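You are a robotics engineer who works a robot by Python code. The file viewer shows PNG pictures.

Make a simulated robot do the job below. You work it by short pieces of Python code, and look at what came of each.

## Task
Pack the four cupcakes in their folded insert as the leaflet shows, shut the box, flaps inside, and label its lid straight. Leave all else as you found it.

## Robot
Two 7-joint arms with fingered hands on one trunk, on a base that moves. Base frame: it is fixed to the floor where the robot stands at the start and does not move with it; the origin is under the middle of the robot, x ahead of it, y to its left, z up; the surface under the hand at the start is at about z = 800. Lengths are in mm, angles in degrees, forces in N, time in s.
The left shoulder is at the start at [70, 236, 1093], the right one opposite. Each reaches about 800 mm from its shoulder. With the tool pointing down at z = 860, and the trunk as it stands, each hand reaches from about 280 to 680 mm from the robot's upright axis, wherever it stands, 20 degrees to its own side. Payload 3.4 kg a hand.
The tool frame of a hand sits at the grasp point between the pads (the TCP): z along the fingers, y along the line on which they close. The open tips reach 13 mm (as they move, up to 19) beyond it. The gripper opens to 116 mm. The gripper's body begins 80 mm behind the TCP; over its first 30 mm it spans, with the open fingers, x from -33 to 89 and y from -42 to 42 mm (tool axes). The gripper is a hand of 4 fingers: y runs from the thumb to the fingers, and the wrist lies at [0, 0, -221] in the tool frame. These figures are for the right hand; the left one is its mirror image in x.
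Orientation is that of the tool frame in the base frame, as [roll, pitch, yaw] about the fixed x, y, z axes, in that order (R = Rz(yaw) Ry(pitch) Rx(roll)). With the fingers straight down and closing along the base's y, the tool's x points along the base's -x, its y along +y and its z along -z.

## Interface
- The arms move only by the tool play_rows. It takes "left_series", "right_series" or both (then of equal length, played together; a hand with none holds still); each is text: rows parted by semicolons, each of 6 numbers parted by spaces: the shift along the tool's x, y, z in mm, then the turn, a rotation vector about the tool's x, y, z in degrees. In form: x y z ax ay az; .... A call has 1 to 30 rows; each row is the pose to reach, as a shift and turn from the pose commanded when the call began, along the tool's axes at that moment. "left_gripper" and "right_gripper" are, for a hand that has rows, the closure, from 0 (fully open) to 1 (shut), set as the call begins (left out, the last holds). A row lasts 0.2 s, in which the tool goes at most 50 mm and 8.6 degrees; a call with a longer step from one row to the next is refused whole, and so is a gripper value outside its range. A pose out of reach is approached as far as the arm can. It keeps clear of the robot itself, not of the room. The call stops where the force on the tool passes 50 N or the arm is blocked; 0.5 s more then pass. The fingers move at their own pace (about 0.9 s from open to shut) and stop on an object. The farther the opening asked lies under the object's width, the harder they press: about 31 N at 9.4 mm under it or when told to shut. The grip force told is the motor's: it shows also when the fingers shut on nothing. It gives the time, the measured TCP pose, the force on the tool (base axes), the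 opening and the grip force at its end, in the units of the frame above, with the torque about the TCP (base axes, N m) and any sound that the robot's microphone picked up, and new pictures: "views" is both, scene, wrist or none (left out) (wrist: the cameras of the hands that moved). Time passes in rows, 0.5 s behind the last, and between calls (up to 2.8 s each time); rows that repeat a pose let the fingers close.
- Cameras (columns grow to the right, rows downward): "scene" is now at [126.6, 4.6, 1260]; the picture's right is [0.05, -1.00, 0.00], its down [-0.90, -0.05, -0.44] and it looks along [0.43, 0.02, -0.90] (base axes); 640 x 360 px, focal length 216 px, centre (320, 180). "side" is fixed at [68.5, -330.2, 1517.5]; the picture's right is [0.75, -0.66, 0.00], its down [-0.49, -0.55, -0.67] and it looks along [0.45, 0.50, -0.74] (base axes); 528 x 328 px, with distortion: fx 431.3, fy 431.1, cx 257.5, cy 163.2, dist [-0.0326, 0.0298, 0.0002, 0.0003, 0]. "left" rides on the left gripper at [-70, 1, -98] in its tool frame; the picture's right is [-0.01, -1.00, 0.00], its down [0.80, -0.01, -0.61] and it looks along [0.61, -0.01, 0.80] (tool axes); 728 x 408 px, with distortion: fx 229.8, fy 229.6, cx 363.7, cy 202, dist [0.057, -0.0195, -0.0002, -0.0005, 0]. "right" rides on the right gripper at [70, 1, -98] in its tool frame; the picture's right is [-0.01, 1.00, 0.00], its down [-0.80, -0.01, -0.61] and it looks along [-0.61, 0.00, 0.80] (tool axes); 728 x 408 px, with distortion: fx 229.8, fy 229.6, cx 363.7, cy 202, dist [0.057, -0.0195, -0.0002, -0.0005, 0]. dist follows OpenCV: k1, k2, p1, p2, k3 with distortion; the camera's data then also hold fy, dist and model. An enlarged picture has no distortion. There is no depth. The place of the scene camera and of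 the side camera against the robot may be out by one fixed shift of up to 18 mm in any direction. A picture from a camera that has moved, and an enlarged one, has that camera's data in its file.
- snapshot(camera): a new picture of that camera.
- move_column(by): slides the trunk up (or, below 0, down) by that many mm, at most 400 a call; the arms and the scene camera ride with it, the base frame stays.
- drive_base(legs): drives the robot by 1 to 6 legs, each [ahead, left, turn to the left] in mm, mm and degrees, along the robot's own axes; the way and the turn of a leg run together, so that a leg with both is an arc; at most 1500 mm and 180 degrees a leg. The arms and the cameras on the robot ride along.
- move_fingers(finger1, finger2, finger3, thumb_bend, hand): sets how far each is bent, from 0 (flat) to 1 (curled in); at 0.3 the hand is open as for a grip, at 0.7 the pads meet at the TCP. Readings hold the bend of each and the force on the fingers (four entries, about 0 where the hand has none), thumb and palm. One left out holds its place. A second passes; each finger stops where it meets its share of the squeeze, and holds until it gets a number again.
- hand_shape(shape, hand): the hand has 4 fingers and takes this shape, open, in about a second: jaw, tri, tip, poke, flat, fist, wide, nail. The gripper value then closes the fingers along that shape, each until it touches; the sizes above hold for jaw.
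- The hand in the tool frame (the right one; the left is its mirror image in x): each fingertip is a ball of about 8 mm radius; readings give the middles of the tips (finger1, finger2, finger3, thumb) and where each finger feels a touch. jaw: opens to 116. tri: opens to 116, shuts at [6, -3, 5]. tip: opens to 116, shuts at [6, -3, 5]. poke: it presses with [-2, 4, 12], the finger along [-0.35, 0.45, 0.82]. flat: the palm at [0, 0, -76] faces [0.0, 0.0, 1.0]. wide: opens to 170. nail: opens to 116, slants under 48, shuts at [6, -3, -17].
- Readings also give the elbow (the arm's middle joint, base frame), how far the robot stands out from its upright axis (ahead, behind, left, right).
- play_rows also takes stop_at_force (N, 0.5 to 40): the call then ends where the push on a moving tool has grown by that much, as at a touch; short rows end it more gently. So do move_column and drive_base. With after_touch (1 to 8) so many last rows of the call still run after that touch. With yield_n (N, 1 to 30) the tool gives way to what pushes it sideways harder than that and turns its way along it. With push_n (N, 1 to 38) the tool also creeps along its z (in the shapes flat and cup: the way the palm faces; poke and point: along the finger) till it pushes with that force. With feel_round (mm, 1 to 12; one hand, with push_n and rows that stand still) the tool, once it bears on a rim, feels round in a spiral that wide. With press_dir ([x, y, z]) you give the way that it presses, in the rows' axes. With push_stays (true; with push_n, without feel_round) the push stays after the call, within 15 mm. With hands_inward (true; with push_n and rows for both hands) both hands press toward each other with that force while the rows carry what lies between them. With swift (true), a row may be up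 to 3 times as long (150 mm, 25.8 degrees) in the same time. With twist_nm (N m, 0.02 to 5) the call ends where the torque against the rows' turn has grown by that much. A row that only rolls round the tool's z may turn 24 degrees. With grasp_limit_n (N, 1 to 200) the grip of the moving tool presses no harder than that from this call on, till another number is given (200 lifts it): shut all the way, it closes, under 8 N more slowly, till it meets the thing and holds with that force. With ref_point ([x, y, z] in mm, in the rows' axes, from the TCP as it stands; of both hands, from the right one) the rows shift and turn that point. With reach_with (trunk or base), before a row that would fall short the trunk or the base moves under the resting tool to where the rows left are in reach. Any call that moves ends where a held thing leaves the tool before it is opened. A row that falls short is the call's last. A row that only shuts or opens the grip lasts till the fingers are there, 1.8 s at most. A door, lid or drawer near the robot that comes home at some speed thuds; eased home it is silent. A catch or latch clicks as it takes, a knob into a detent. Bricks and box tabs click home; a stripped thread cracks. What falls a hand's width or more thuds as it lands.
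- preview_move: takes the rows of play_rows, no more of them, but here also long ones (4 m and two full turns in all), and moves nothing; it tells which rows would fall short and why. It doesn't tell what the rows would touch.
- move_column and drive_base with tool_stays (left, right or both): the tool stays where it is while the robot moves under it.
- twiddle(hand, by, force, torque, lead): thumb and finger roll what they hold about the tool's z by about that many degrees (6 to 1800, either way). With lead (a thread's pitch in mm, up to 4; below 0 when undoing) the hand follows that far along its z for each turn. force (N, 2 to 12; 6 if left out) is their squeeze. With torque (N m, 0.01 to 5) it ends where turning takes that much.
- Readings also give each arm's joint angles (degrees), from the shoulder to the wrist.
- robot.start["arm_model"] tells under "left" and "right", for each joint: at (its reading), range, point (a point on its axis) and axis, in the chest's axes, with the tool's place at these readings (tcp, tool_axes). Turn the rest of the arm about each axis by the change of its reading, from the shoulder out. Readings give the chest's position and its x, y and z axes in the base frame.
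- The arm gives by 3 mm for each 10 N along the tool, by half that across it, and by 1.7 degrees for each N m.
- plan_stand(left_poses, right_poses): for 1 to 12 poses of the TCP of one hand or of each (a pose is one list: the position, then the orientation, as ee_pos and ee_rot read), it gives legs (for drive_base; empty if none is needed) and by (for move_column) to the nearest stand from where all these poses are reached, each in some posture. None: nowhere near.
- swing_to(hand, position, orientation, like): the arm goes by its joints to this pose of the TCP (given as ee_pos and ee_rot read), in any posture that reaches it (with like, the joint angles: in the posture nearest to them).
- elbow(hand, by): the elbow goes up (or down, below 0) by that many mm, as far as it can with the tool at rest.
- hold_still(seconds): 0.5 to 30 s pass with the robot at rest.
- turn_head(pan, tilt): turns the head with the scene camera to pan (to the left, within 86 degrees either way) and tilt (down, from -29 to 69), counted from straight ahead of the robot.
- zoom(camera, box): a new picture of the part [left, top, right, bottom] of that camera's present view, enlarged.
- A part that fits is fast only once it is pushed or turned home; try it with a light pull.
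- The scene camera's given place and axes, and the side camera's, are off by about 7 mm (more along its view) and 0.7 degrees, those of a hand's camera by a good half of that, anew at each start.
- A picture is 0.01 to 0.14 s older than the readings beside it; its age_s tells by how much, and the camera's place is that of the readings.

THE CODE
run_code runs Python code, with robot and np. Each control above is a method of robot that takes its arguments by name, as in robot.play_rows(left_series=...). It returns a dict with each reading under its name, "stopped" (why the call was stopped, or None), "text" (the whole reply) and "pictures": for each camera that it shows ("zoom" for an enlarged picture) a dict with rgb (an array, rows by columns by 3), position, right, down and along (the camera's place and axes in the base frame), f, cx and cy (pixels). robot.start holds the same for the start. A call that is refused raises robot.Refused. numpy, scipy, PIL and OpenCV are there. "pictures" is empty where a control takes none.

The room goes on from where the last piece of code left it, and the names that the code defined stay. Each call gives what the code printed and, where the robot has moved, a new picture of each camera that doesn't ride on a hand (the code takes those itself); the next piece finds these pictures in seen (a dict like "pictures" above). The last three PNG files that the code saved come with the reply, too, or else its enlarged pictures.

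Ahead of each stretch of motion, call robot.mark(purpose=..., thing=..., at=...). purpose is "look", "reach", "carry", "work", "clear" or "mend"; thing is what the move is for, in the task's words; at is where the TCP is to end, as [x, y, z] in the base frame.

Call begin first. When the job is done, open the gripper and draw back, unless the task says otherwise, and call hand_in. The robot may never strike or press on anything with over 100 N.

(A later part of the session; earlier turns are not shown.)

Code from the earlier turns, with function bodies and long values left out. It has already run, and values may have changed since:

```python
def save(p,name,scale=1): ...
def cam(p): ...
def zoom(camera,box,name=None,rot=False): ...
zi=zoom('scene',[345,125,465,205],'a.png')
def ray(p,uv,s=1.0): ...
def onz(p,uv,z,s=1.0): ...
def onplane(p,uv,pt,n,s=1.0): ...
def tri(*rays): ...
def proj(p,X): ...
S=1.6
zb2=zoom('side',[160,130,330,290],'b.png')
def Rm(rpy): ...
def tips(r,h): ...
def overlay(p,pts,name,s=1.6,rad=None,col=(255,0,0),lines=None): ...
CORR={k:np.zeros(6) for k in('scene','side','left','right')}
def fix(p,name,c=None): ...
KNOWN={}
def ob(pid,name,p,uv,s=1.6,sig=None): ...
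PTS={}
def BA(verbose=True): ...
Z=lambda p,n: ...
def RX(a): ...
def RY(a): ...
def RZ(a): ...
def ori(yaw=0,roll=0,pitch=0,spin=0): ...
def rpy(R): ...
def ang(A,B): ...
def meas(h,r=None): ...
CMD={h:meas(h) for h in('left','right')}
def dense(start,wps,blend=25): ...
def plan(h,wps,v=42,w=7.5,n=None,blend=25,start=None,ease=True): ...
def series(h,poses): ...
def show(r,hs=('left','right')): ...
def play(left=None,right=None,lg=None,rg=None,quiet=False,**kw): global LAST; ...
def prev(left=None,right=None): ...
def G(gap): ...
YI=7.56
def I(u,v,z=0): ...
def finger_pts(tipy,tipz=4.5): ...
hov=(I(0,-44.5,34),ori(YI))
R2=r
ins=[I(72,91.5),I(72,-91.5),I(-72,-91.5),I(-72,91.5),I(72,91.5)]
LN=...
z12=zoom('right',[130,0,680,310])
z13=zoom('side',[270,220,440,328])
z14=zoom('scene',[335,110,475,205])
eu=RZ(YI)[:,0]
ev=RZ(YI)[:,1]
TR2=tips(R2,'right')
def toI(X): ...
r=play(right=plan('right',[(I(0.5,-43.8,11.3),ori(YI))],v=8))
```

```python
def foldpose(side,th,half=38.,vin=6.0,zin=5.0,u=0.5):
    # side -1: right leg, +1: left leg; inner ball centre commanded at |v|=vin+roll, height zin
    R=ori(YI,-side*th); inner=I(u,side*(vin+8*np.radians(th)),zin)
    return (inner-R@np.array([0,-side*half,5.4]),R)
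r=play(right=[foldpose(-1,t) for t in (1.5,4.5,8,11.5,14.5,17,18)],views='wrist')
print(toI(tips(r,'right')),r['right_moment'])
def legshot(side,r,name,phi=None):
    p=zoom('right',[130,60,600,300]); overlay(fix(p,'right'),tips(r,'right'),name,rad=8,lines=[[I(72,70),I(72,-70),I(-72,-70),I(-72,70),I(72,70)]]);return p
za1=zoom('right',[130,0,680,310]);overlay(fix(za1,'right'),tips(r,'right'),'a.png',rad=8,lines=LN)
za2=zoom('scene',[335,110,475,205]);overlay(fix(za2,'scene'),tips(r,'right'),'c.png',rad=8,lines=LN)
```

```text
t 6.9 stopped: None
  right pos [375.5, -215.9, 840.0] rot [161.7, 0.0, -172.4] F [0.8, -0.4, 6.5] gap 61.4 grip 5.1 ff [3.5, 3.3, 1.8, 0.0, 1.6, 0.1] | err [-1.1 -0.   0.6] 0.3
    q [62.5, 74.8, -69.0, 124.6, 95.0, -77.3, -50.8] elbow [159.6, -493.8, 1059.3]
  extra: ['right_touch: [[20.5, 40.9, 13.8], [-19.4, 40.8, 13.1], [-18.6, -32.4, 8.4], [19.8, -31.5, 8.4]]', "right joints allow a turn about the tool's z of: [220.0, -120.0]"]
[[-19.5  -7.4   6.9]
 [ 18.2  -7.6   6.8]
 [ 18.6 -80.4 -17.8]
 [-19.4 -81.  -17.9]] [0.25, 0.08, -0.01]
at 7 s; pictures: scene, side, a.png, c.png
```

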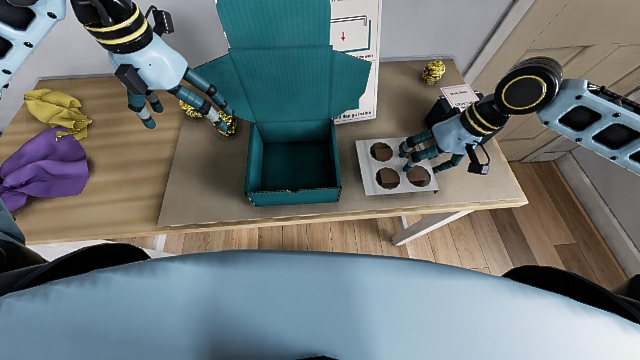

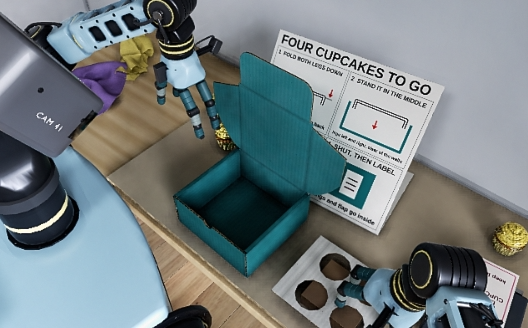

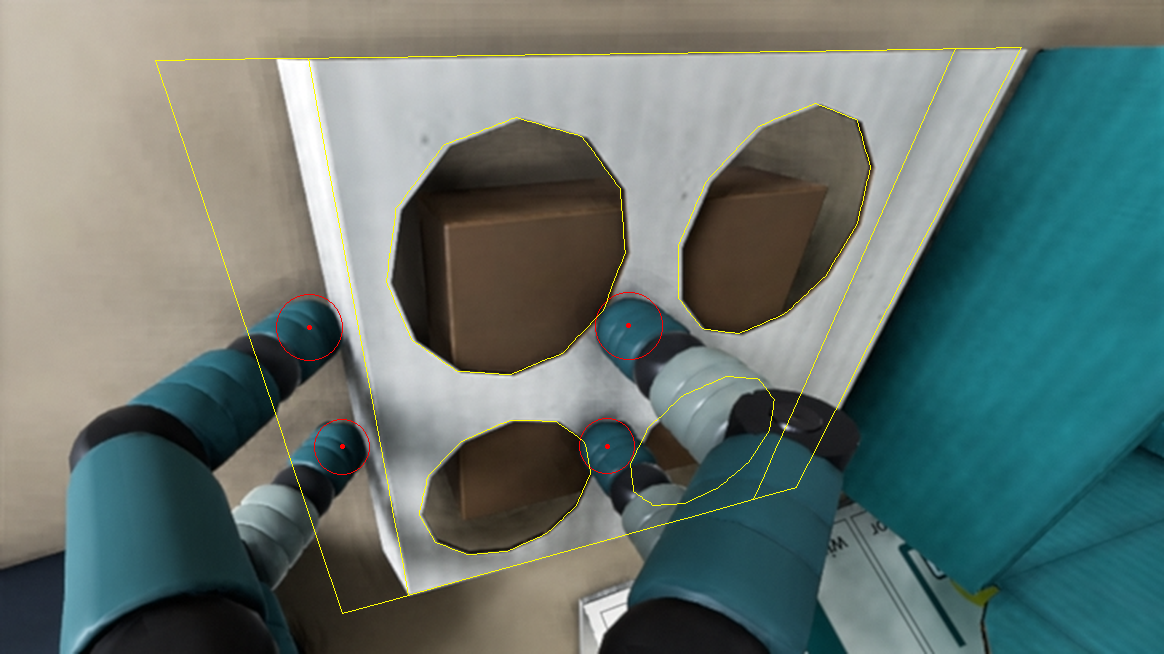

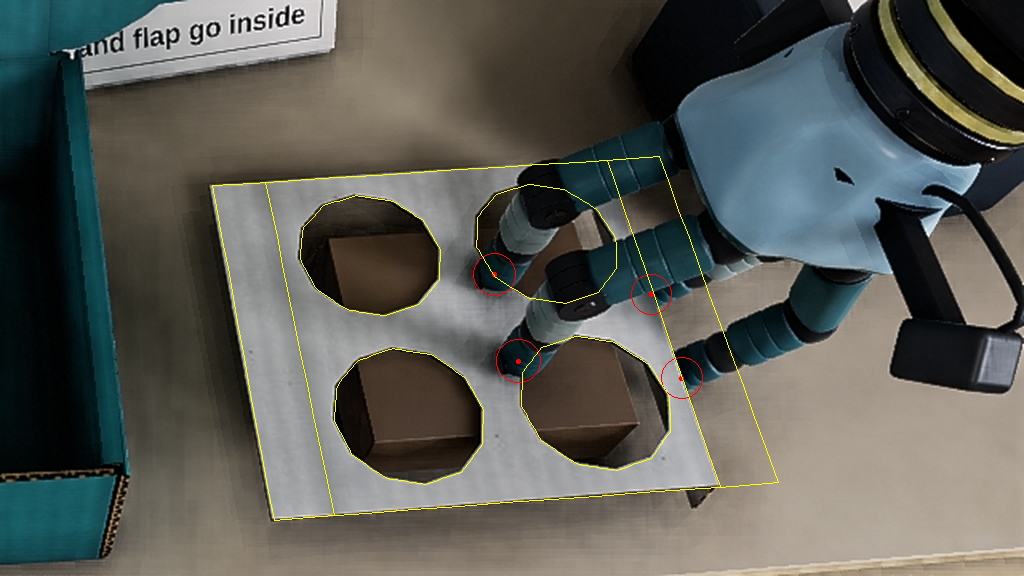

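```python
print('leg tip',toI(onplane(fix(za2,'scene'),(694,507),I(-72,0),eu,S)))
r=robot.move_fingers(finger3=0.548,thumb_bend=0.548,hand='right');LAST=r;show(r,['right'])
print(toI(tips(r,'right')),r['right_bend'])
def legview(side,name):
    b=[425,180,455,200] if side<0 else [355,183,385,203]
    p=fix(zoom('scene',b),'scene')
    L=[[I(-72,side*70,-.75),I(-72,side*(70+21.5*np.cos(a)),-.75-21.5*np.sin(a))] for a in np.radians([60,90,120])]
    overlay(p,None,name,lines=L+[[I(-72,-70),I(-72,70)]]);return p
def legang(p,c,t,side,u=-72):
    a=toI(onplane(p,c,I(u,0),eu,S))[0];b=toI(onplane(p,t,I(u,0),eu,S))[0];d=b-a
    print(a,b,'len',np.linalg.norm(d).round(1),'angle',np.degrees(np.arctan2(-d[2],side*d[1])).round(1))
lv=legview(-1,'a.png')
za1=zoom('right',[130,0,680,310]);overlay(fix(za1,'right'),tips(r,'right'),'b.png',rad=8,lines=LN)
```

```text
leg tip [[-72.  -69.9 -19.1]]
t 8.1 stopped: None
  right pos [376.0, -216.7, 840.7] rot [161.0, 0.3, -172.4] F [-0.7, -2.0, 7.9] gap 47.9 grip 7.6 ff [4.8, 5.7, 1.4, 0.1, 2.4, 0.0] | err [-0.6 -0.8  1.3] 1.0
    q [62.4, 75.2, -68.9, 124.4, 95.7, -76.8, -51.5] elbow [159.1, -492.9, 1058.1]
  extra: ['left_mean force: [0.04, 0.05, -0.16]', 'right_mean force: [-0.26, -1.41, 8.19]', 'right_touch: [[19.7, 38.7, 13.3], [-17.7, 38.1, 12.8], [-18.5, -24.8, 4.3], [18.8, -23.8, 4.2]]']
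[[-19.7 -12.6   7.2]
 [ 18.1 -13.6   7.2]
 [ 18.8 -71.5 -13. ]
 [-19.6 -73.4 -11.8]] [0.51, 0.52, 0.56, 0.54]
at 8 s; pictures: scene, side, a.png, b.png
```

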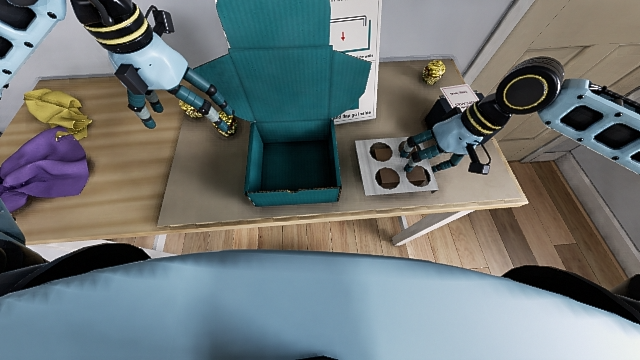

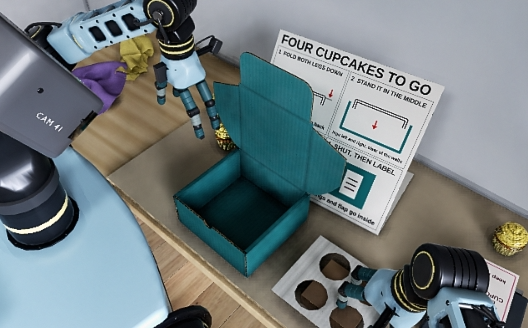

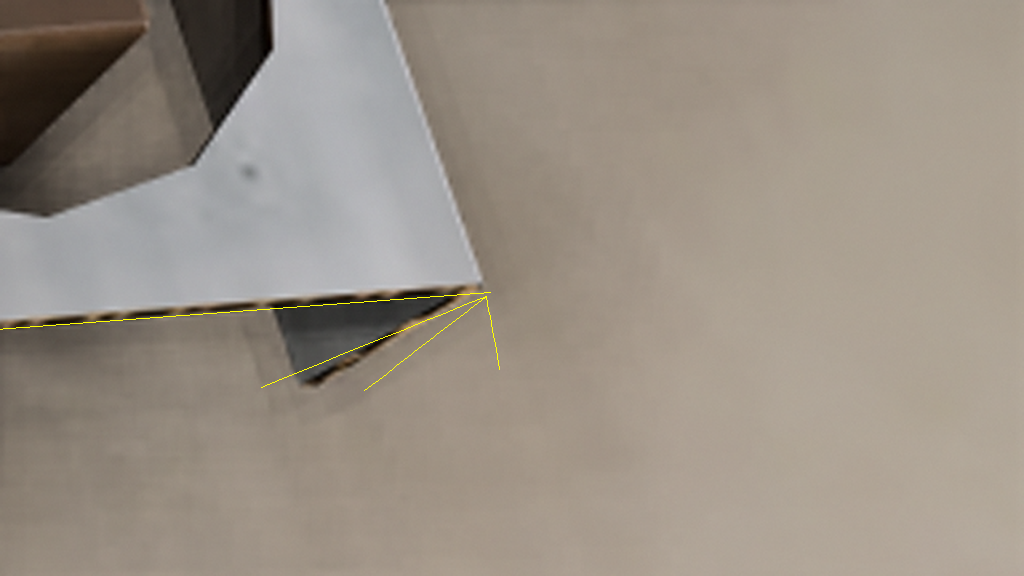

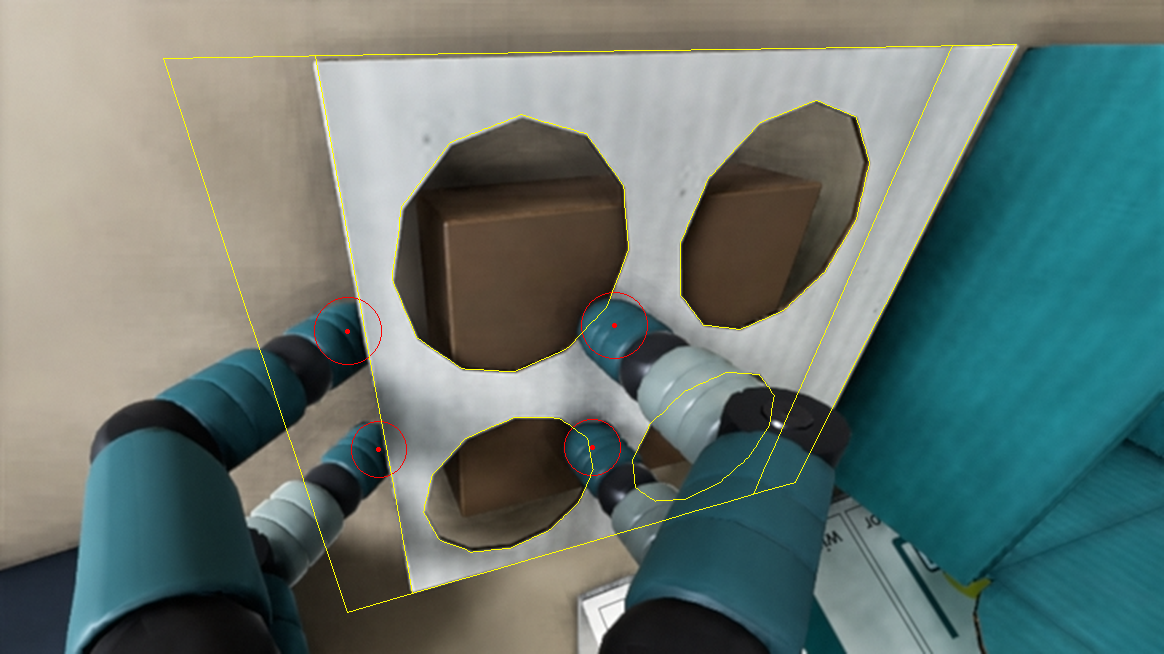

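```python
legang(lv,(478,289),(312,385),-1)
r=robot.move_fingers(finger3=0.58,thumb_bend=0.58,hand='right');LAST=r;show(r,['right'])
print(toI(tips(r,'right')),r['right_bend'])
lv=legview(-1,'a.png')
za1=zoom('right',[130,0,680,310]);overlay(fix(za1,'right'),tips(r,'right'),'b.png',rad=8,lines=LN)
```

```text
[-72.  -68.3   1.2] [-72.  -64.  -19.7] len 21.3 angle 101.6
t 9.5 stopped: None
  right pos [376.0, -216.3, 840.9] rot [161.0, 0.3, -172.4] F [0.2, -0.8, 7.4] gap 49.2 grip 5.5 ff [4.1, 5.0, 0.8, 0.0, 1.0, 0.0] | err [-0.6 -0.4  1.5] 1.0
    q [62.4, 75.2, -68.8, 124.4, 95.7, -76.8, -51.5] elbow [159.1, -492.9, 1058.1]
  extra: ['left_mean force: [-0.01, -0.02, 0.0]', 'right_mean force: [-0.47, -1.81, 7.97]', 'right_touch: [[20.2, 37.3, 13.4], [-18.1, 37.3, 12.5], [-18.4, -25.9, 5.1], [19.5, -24.4, 5.5]]']
[[-18.8 -13.3   7.1]
 [ 18.6 -12.9   8. ]
 [ 19.6 -72.8 -13.9]
 [-19.2 -74.2 -13.8]] [0.52, 0.52, 0.55, 0.53]
at 10 s; pictures: scene, side, a.png, b.png
```

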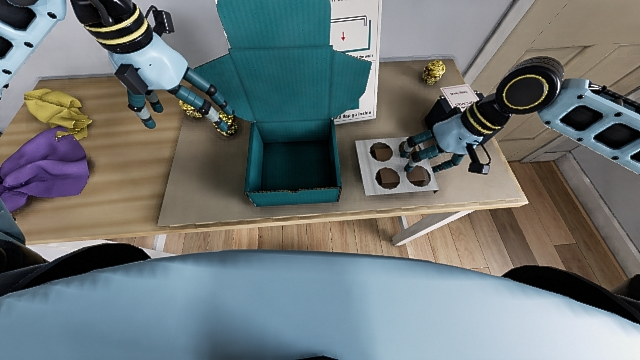

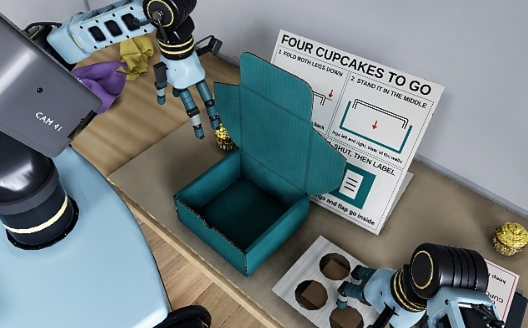

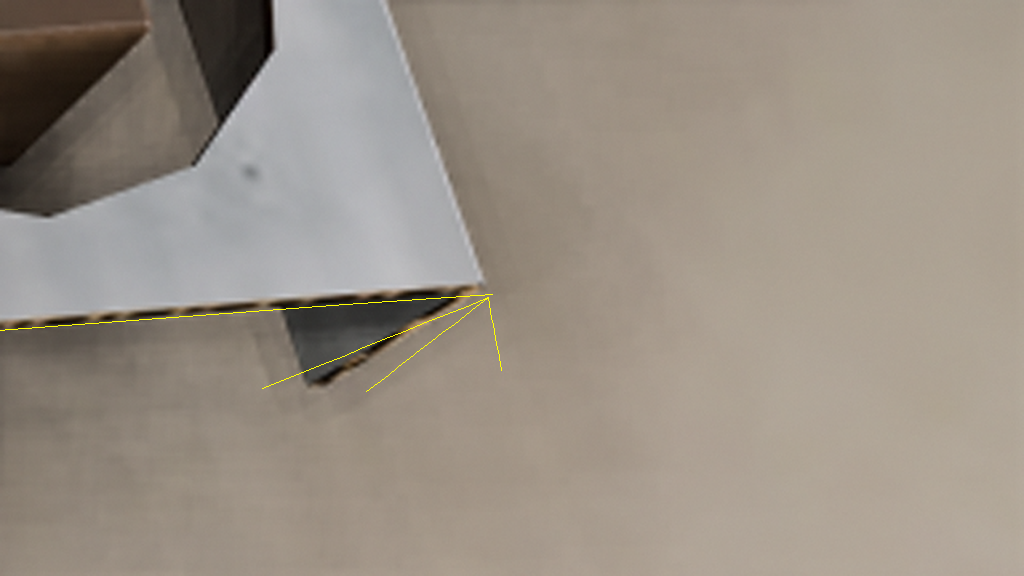

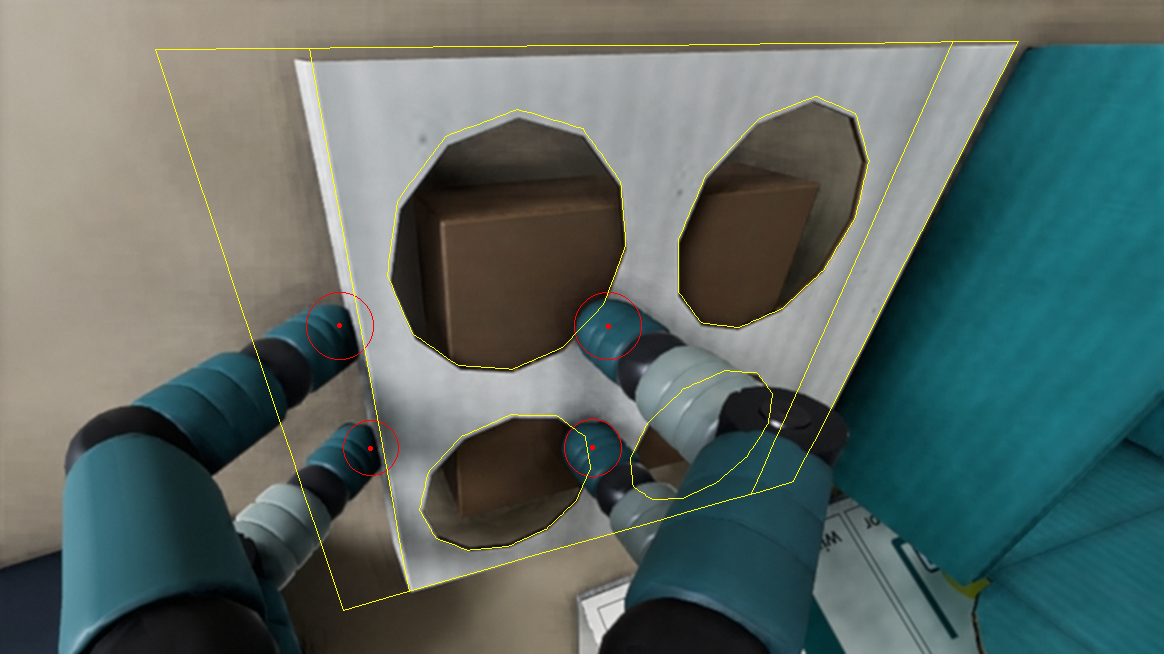

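```python
s=robot.snapshot(camera='right');print(s.keys(),s['text'],cam(s['pictures']['right']))
print(cam(za1))
lv=legview(-1,'a.png')
za1=zoom('right',[200,10,400,300]);overlay(fix(za1,'right'),tips(r,'right'),'b.png',rad=8,lines=LN)
print(open('now.json').read()[:1500])
```

```text
dict_keys(['stopped', 'text', 'taken', 'pictures']) taken {'position': [311.3, -255.7, 932.5], 'right': [-0.1187, 0.9387, 0.3234], 'down': [0.8113, -0.0962, 0.5766], 'along': [0.5725, 0.3308, -0.7503], 'f': 229.8, 'cx': 363.7, 'cy': 202.0, 'fy': 229.6, 'dist': [0.057, -0.0195, -0.0002, -0.0005, 0.0], 'model': 'radial', 'age_s': 0.048}
{'position': [311.3, -255.7, 932.5], 'right': [-0.1187, 0.9387, 0.3234], 'down': [0.8113, -0.0962, 0.5766], 'along': [0.5725, 0.3308, -0.7503], 'f': 307.3, 'cx': 305.9, 'cy': 265.8, 'age_s': 0.048}
{"scene": "pics/056_scene", "side": "pics/056_side"}
at 10 s; pictures: a.png, b.png
```

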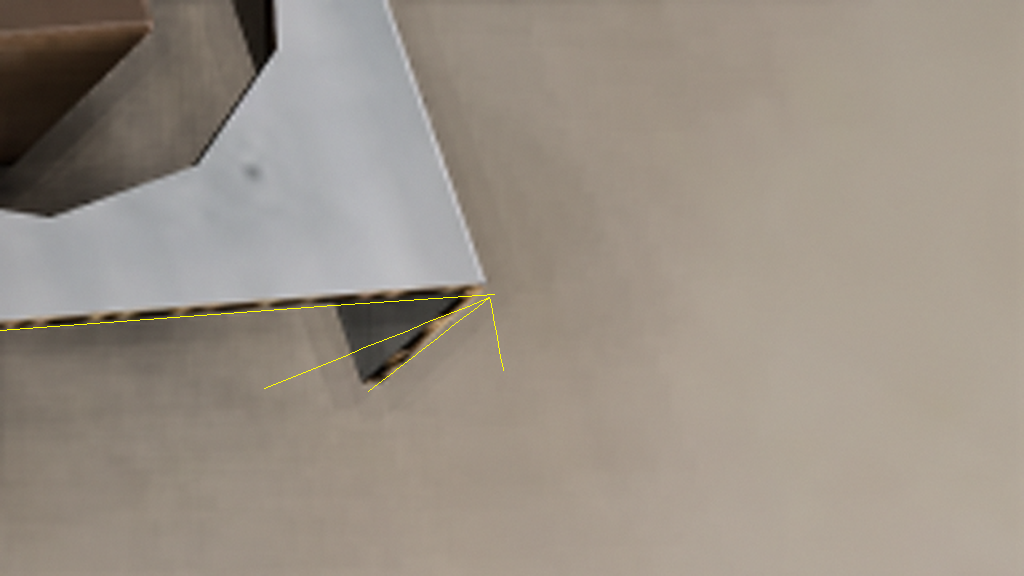

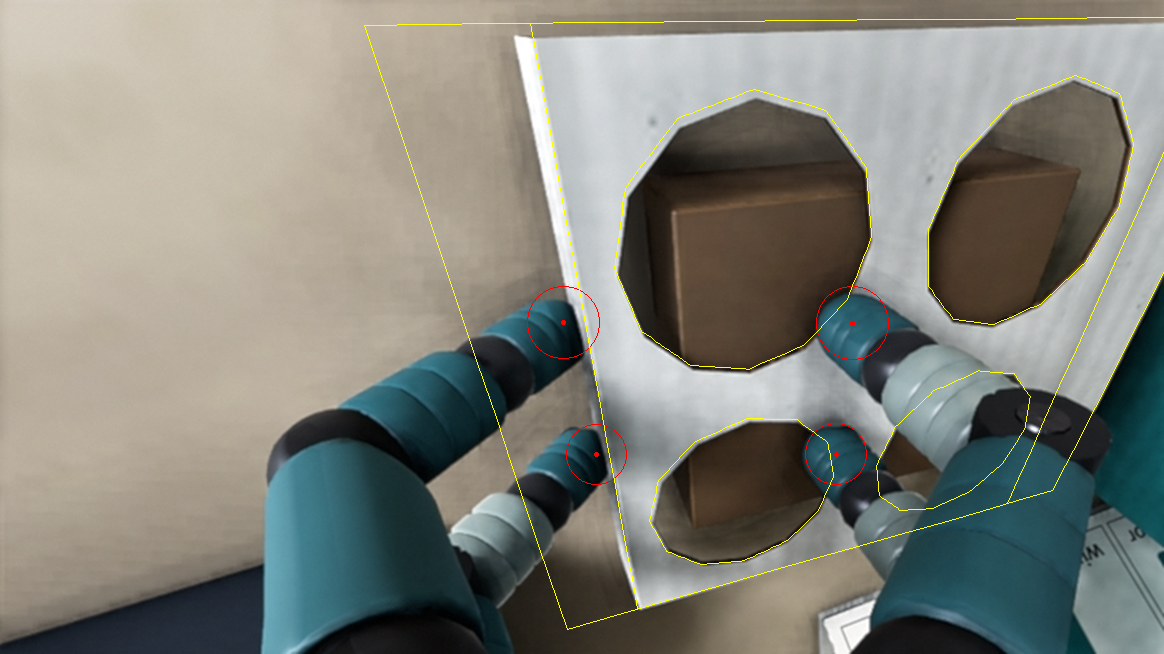

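```python
tg=foldpose(-1,18.5,half=31.5,vin=8.5,zin=4.2)
r=play(right=plan('right',[tg],n=3),rg=G(46))
print(toI(tips(r,'right')),r['right_bend'])
lv=legview(-1,'a.png')
za1=zoom('right',[200,10,400,300]);overlay(fix(za1,'right'),tips(r,'right'),'b.png',rad=8,lines=LN)
```

```text
t 10.9 stopped: None
  right pos [375.3, -212.1, 842.1] rot [160.2, 0.3, -172.5] F [0.1, -1.2, 9.4] gap 40.7 grip 1.9 ff [6.4, 5.7, 2.0, 0.1, 2.2, 0.0] | err [-0.8  0.1  1.8] 1.3
    q [62.3, 75.1, -68.7, 124.5, 96.2, -76.4, -51.3] elbow [160.0, -493.6, 1059.3]
  extra: ['right_touch: [[17.3, 32.0, 12.6], [-17.3, 32.3, 13.4], [-19.0, -22.5, 3.5], [19.1, -22.2, 1.8]]', "right joints allow a turn about the tool's z of: [220.0, -120.0]"]
[[-19.8 -13.6   7.2]
 [ 19.4 -13.5   7.4]
 [ 19.  -66.  -12.8]
 [-19.4 -66.4 -11.7]] [0.56, 0.56, 0.57, 0.56]
at 11 s; pictures: scene, side, a.png, b.png
```

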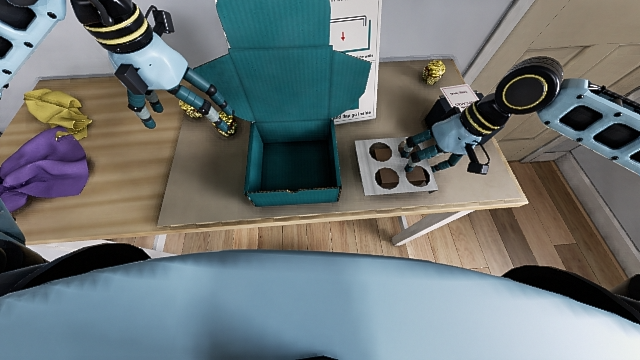

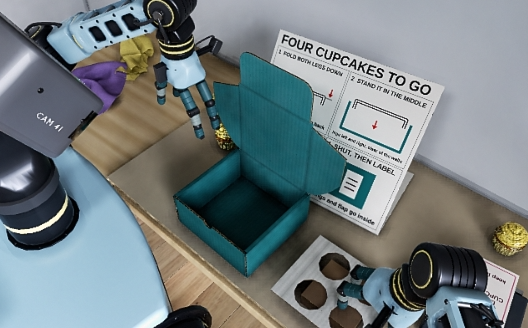

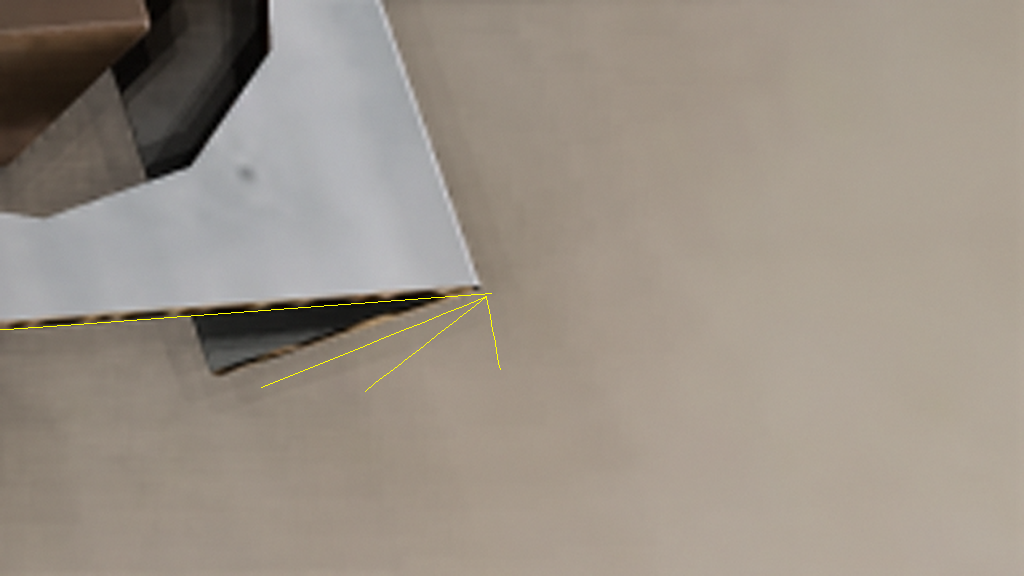

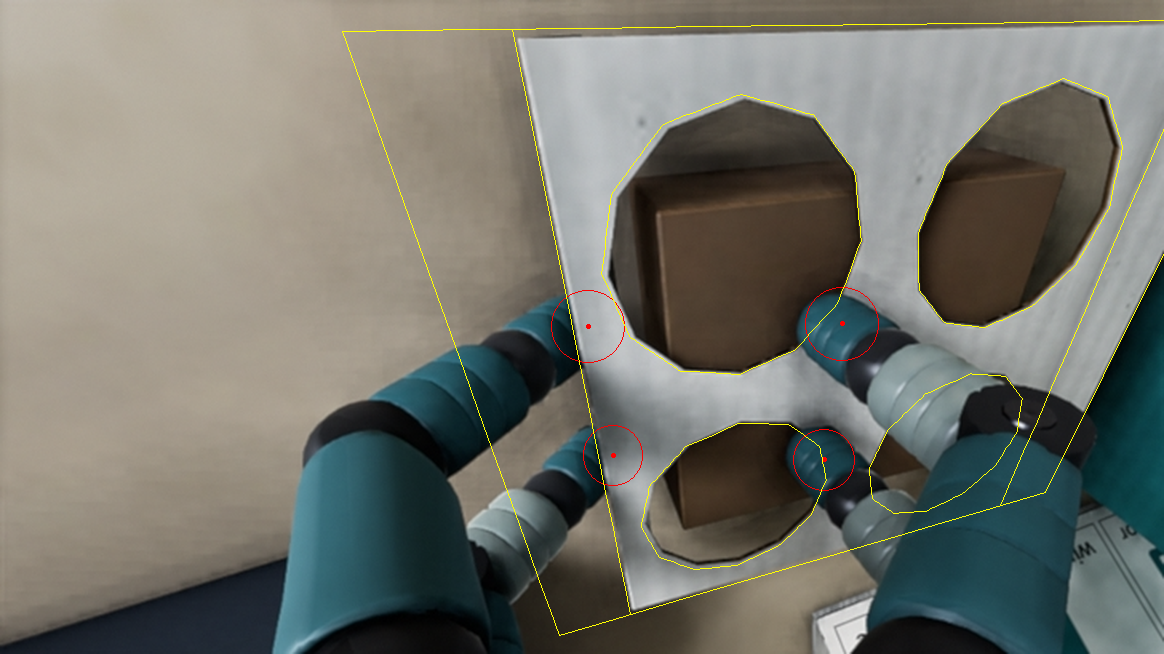

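```python
legang(lv,(472,290),(217,374),-1)
robot.mark(purpose='reach',thing='insert, left leg',at=I(0,44,28).round().tolist())
p0,R0=CMD['right']
w=[(p0+RZ(YI)@np.array([0,-5,5.]),ori(YI,17),4),(I(0.5,-50,24),ori(YI,6),14),(I(0.5,0,34),ori(YI,0),20),(I(0.5,46,30),ori(YI,0))]
r=play(right=plan('right',w,v=24,w=6),rg=G(61))
print(toI(tips(r,'right')),r['right_bend'])
lv=legview(-1,'a.png')
za1=zoom('right',[60,0,610,310]);overlay(fix(za1,'right'),tips(r,'right'),'b.png',rad=8,lines=LN)
za2=zoom('scene',[335,110,475,205]);overlay(fix(za2,'scene'),tips(r,'right'),'c.png',rad=8,lines=LN)
```

```text
[-72.  -67.8   1.1] [-72.  -53.2 -15. ] len 21.7 angle 132.2
t 13.5 stopped: None
  right pos [362.5, -123.7, 869.7] rot [179.9, 0.0, -172.5] F [-1.0, 0.0, -0.8] gap 60.7 grip 0.0 ff [0.0, 0.0, 0.1, 0.0, 0.1, 0.0] | err [-1.9  0.6 -1.3] 0.1
    q [73.4, 45.8, -74.0, 126.8, 82.8, -99.7, -18.7] elbow [271.8, -410.5, 1042.3]
  extra: ["right joints allow a turn about the tool's z of: [190.0, -150.0]"]
[[-20.7  86.   23. ]
 [ 17.9  85.   25.3]
 [ 17.5   8.3  23.3]
 [-20.3   9.3  24.5]] [0.49, 0.49, 0.49, 0.49]
at 14 s; pictures: scene, side, a.png, b.png, c.png
```

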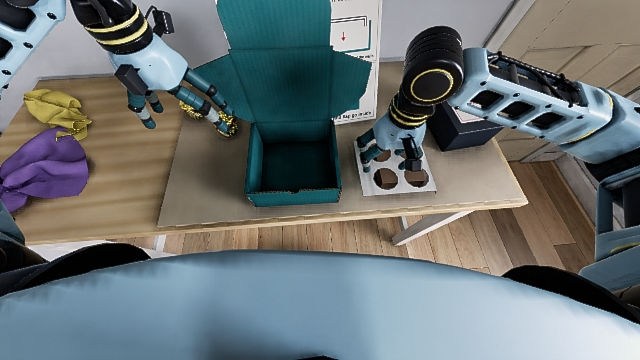

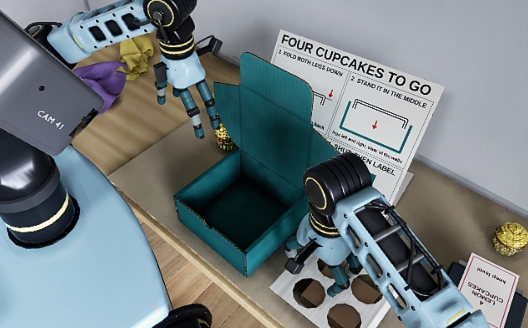

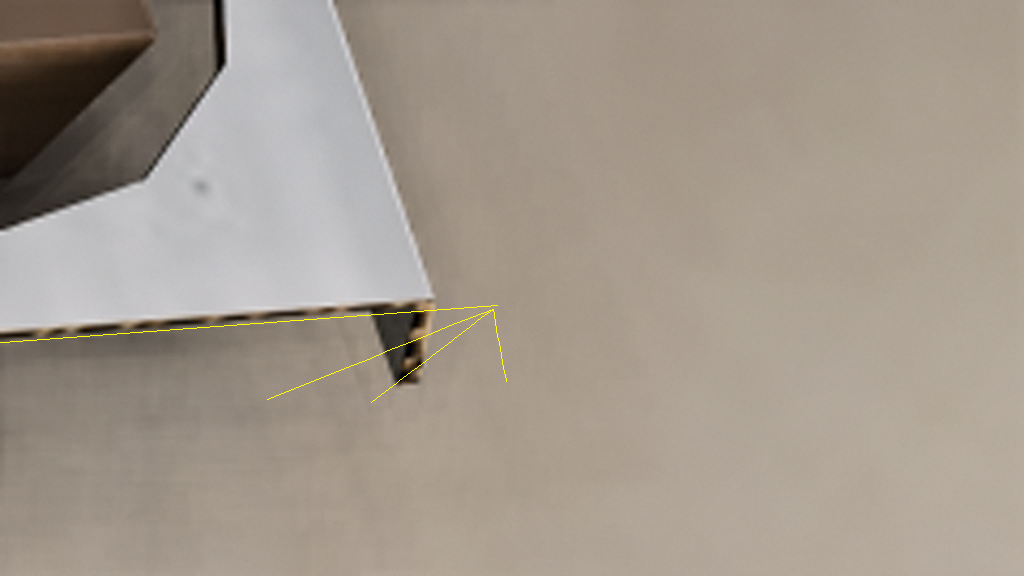

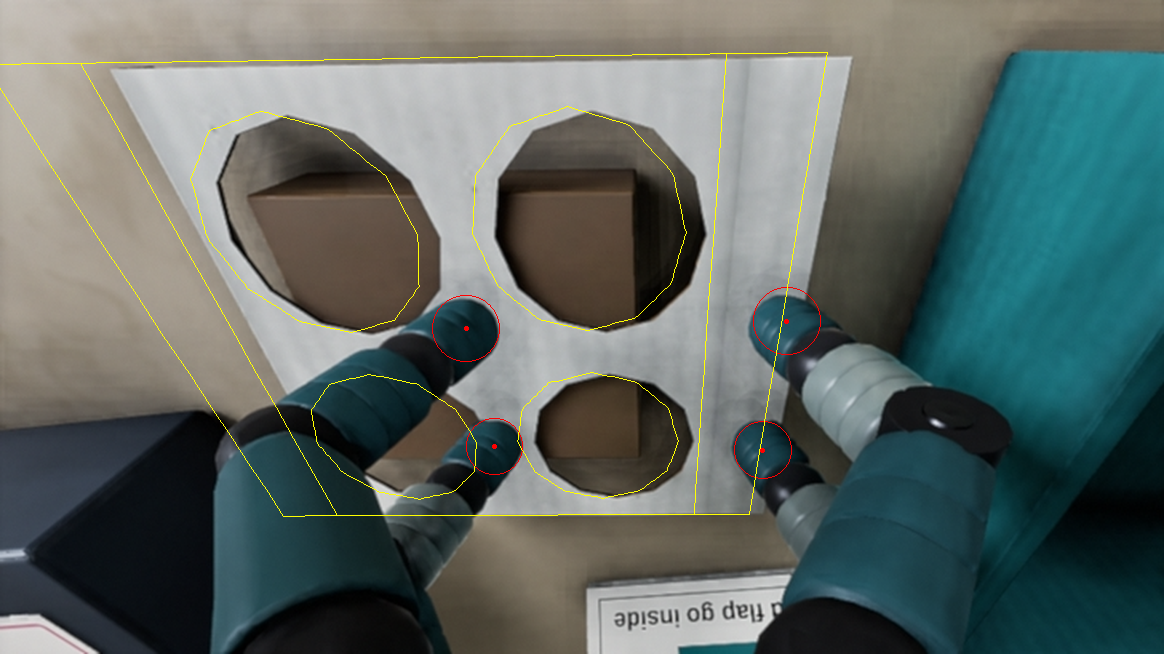

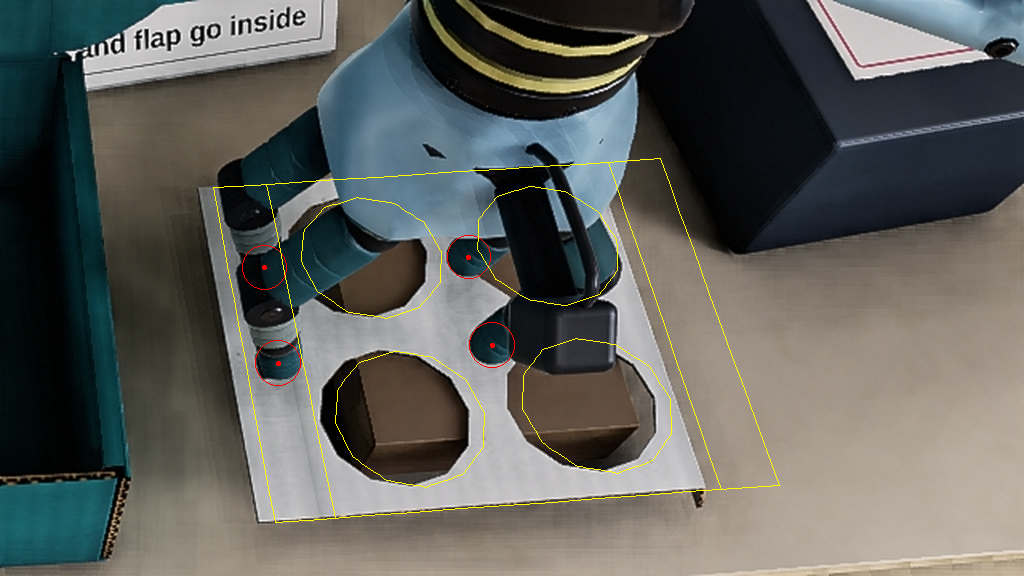

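```python
legang(lv,(424,304),(409,383),-1)
for uv in [(111,69),(852,57),(750,58)]: print(toI(onz(fix(za1,'right'),uv,841,S)))
for uv in [(199,187),(258,521),(703,490)]: print(toI(onz(fix(za2,'scene'),uv,841,S)))
DV=5.2
def midpose(side,th,v,z,u=-18.2):
    R=ori(YI,-side*th); return (I(u,DV+side*v,z)-R@np.array([0,0,5.2]),R)
def rollpose(side,th,half,vin,zin,u=-18.2):
    a=np.radians(th); return midpose(side,th,vin+8*a+half*np.cos(a),zin-half*np.sin(a),u)
robot.mark(purpose='work',thing='insert, left leg',at=rollpose(1,17,38,8,4.5)[0].round().tolist())
ps=plan('right',[(I(-18.2,DV+46,22),ori(YI),8),rollpose(1,0,38,8,6.5)],v=12)+[rollpose(1,t,38,8,z) for t,z in ((1.5,5),(4.5,4.6),(8,4.5),(11.5,4.5),(14.5,4.5),(16.3,4.5),(17,4.5))]
r=play(right=ps)
print(toI(tips(r,'right'))-[0,DV,0],r['right_bend'])
def legview(side,name):
    b=[425,180,455,200] if side<0 else [352,183,382,203]
    p=fix(zoom('scene',b),'scene')
    L=[[I(-72,DV+side*70,-.75),I(-72,DV+side*(70+21.5*np.cos(a)),-.75-21.5*np.sin(a))] for a in np.radians([60,90,120,150])]
    overlay(p,None,name,lines=L+[[I(-72,DV-70),I(-72,DV+70)]]);return p
def LNs(du,dv,dz=0):
    return [[I(du+a,dv+b,dz) for a,b in((72,70),(72,-70),(-72,-70),(-72,70),(72,70))]]+[[I(du+a+27.8*np.cos(t),dv+b+27.8*np.sin(t),dz) for t in np.radians(np.arange(0,361,30))] for a in(-35,35) for b in(-35,35)]
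lv=legview(1,'a.png')
za1=zoom('right',[130,0,680,310]);overlay(fix(za1,'right'),tips(r,'right'),'b.png',rad=8,lines=LNs(0,DV))
```

```text
[-72.  -62.8   1.7] [-72.  -71.2 -17.8] len 21.3 angle 66.6
[[-70.9 -64.1   0. ]]
[[-71.1  97.    0. ]]
[[-71.2  75.1   0. ]]
[[72.8 97.3  0. ]]
[[-70.9  97.4   0. ]]
[[-71.7 -63.5   0. ]]
t 16.3 stopped: None
  right pos [344.3, -117.5, 841.7] rot [-163.0, -0.1, -172.2] F [0.2, 2.5, 7.7] gap 62.6 grip 0.0 ff [0.8, 1.9, 1.6, 0.0, 2.9, 0.0] | err [-0.6  1.9  2.3] 0.3
    q [84.4, 32.7, -91.9, 124.2, 81.4, -105.2, -6.3] elbow [316.2, -359.6, 1063.5]
  extra: ['right_touch: [[17.6, 34.8, 10.0], [-19.5, 35.1, 8.7], [-21.2, -38.9, 12.7], [16.5, -41.9, 12.9]]', "right joints allow a turn about the tool's z of: [180.0, -160.0]"]
[[-37.1  87.4 -15.6]
 [  0.6  87.6 -15.6]
 [  0.4  11.4   7.4]
 [-37.4  11.2   7.9]] [0.48, 0.48, 0.49, 0.49]
at 16 s; pictures: scene, side, a.png, b.png
```

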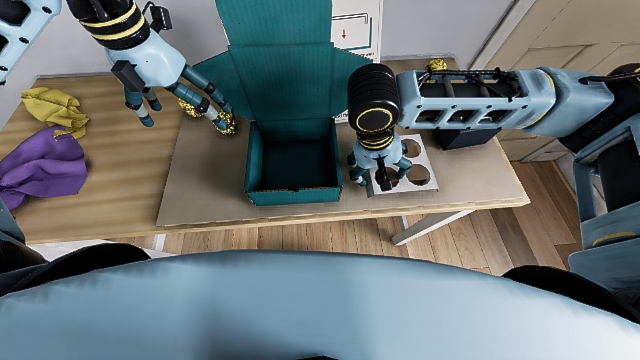

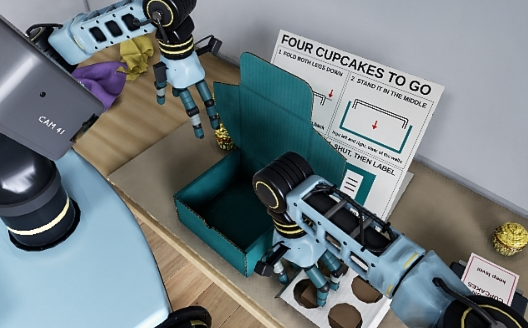

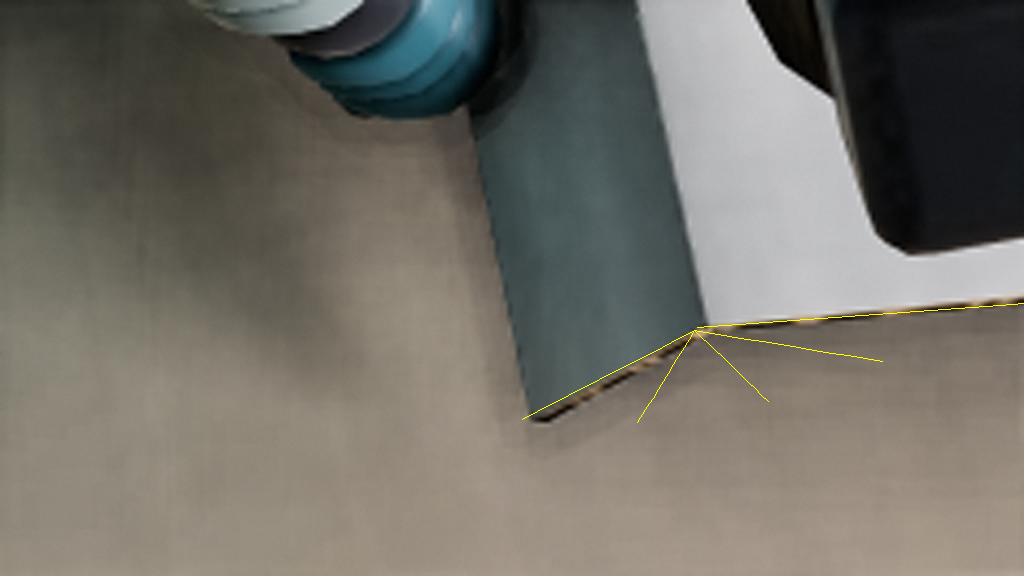

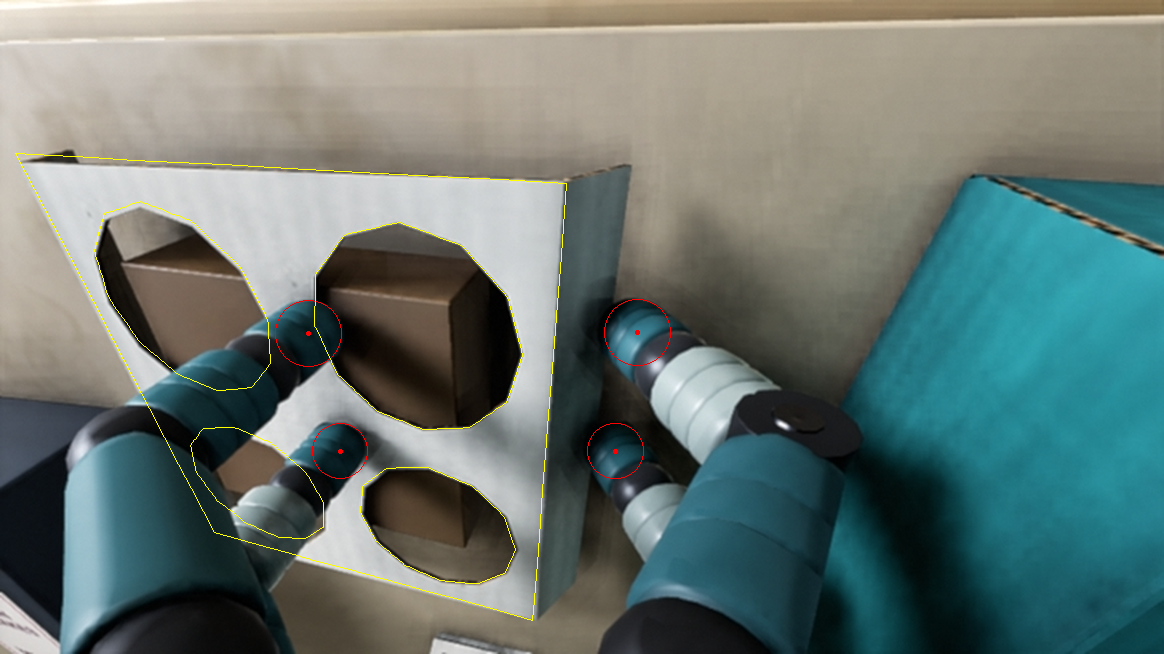

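```python
r=play(right=plan('right',[midpose(1,22,45.5,-5.6)],n=3),rg=G(42))
print(toI(tips(r,'right'))-[0,DV,0],r['right_bend'])
lv=legview(1,'a.png')
za1=zoom('right',[130,0,680,310]);overlay(fix(za1,'right'),tips(r,'right'),'b.png',rad=8,lines=LNs(0,DV))
```

```text
t 17.5 stopped: stopped in row 3 (right hand): the held thing left the tool; the commanded pose is now the measured one
  right pos [343.8, -117.2, 841.7] rot [-159.1, 0.4, -172.2] F [-0.2, 1.6, 5.8] gap 39.6 grip 5.3 ff [0.8, 1.9, 5.1, 0.0, 0.1, 0.1] | err [0. 0. 0.] 0.0
    q [87.6, 29.1, -96.4, 122.6, 82.3, -105.5, -4.0] elbow [319.6, -343.2, 1081.5]
  extra: ['right_touch: [[18.0, 19.1, 9.7], [-19.3, 21.2, 9.3], [-16.8, -30.5, 12.0], -]', "right joints allow a turn about the tool's z of: [170.0, -160.0]", 'stopped in row 3 (right hand): the held thing left the tool; the commanded pose is now the measured one']
[[-38.3  71.7 -10. ]
 [  0.3  73.6 -12.4]
 [  0.3  23.4   7.7]
 [-37.8  26.9   7.3]] [0.6, 0.58, 0.56, 0.57]
at 17 s; pictures: scene, side, a.png, b.png
```

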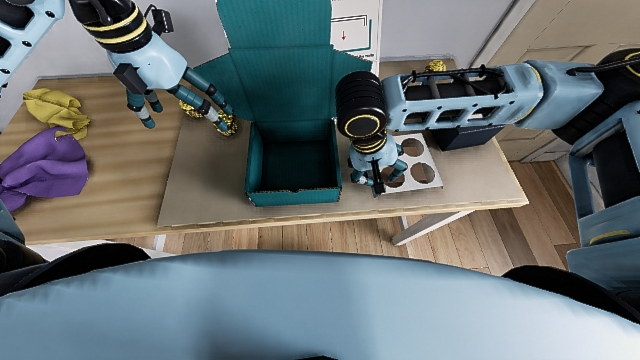

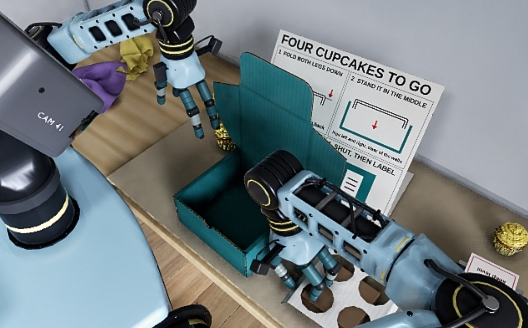

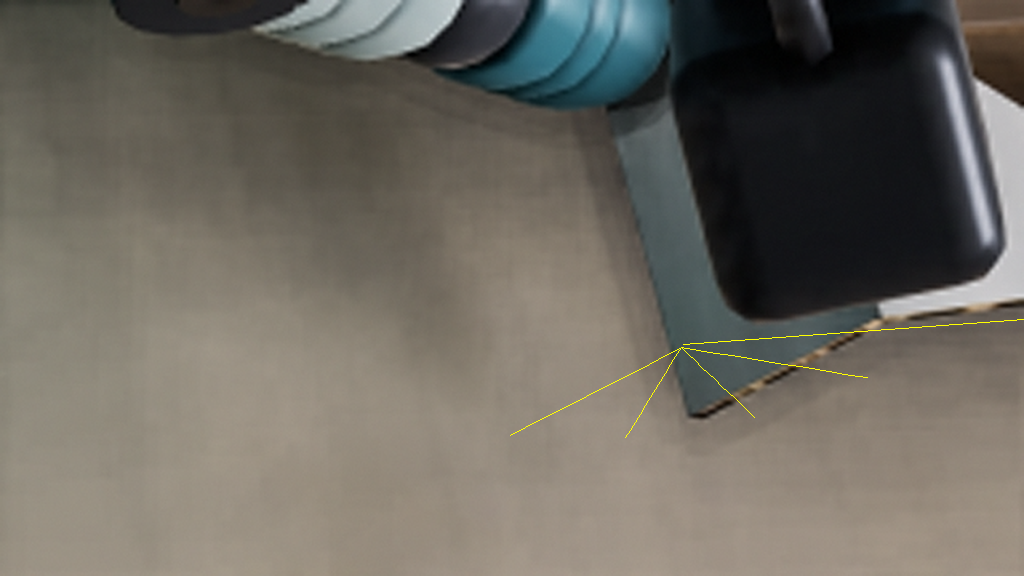

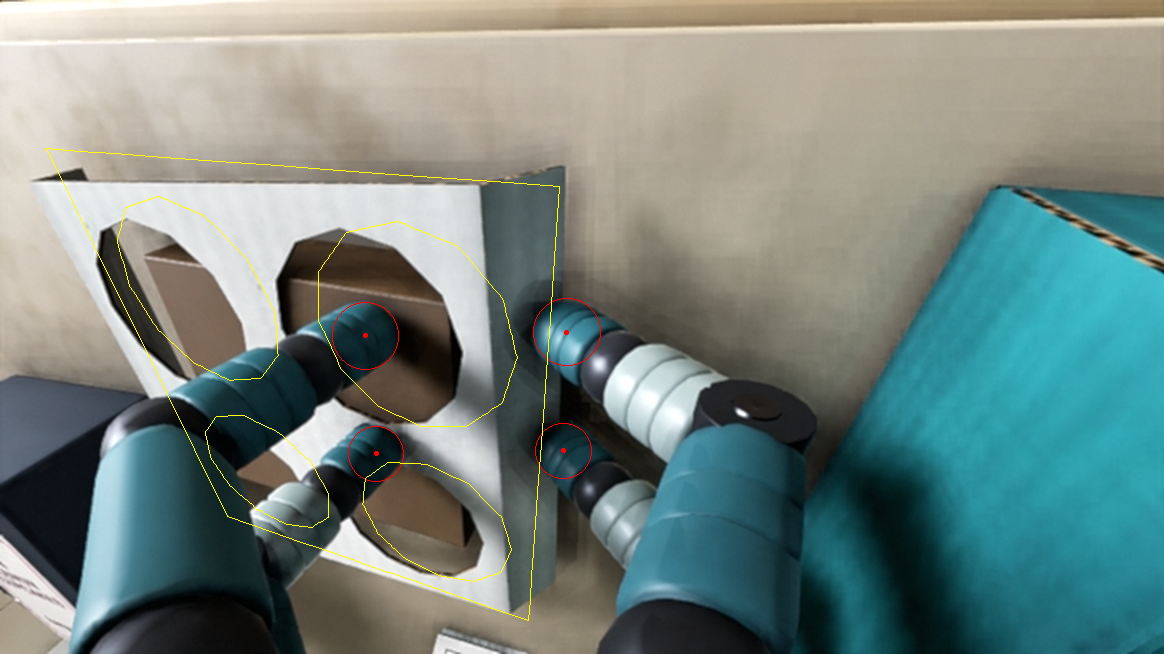

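```python
def fitdeck(obs,z=841):
    A=[];Bp=[]
    for p,uv,m in obs: A.append(m);Bp.append(toI(onz(p,uv,z,S))[0,:2])
    A=np.array(A,float);Bp=np.array(Bp);a=A-A.mean(0);b=Bp-Bp.mean(0)
    th=np.arctan2((a[:,0]*b[:,1]-a[:,1]*b[:,0]).sum(),(a*b).sum());R=np.array([[np.cos(th),-np.sin(th)],[np.sin(th),np.cos(th)]])
    t=Bp.mean(0)-R@A.mean(0);print('deck offset',t,'yaw',np.degrees(th).round(1),'res',np.abs(A@R.T+t-Bp).max().round(1));return t,np.degrees(th)
q=fix(za1,'right')
t,dy=fitdeck([(q,(33,180),(-72,-69.6)),(q,(481,184),(-72,70)),(q,(511,611),(72,70))])
robot.mark(purpose='mend',thing='insert',at=(CMD['right'][0]+ev*13).round().tolist())
p0,R0=CMD['right']
r=play(right=plan('right',[(p0+[0,0,-2.2],R0,1),(p0+ev*14-eu*1.0+[0,0,-2.2],R0)],v=4))
print(toI(tips(r,'right')),r['right_bend'])
za1=zoom('right',[130,0,680,310]);overlay(fix(za1,'right'),tips(r,'right'),'b.png',rad=8,lines=LNs(0,DV))
```

```text
deck offset [ 3.6 -5.2] yaw 3.4 res 1.5
t 19.1 stopped: None
  right pos [341.7, -105.8, 840.1] rot [-158.8, 0.4, -172.3] F [-1.0, -2.0, 6.0] gap 43.4 grip 0.0 ff [0.0, 0.2, 6.4, 0.0, 0.0, 0.0] | err [ 0.7 -2.3  0.6] 0.3
    q [93.7, 25.0, -101.8, 120.8, 86.4, -100.6, -1.9] elbow [330.9, -324.3, 1104.9]
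  extra: ['right_touch: [-, -, [-17.9, -35.6, 12.8], -]', "right joints allow a turn about the tool's z of: [170.0, -170.0]"]
[[-38.6  93.  -16. ]
 [  0.3  93.8 -17.1]
 [ -0.6  34.7   7. ]
 [-37.2  38.6   5.7]] [0.55, 0.55, 0.53, 0.55]
at 19 s; pictures: scene, side, b.png
```

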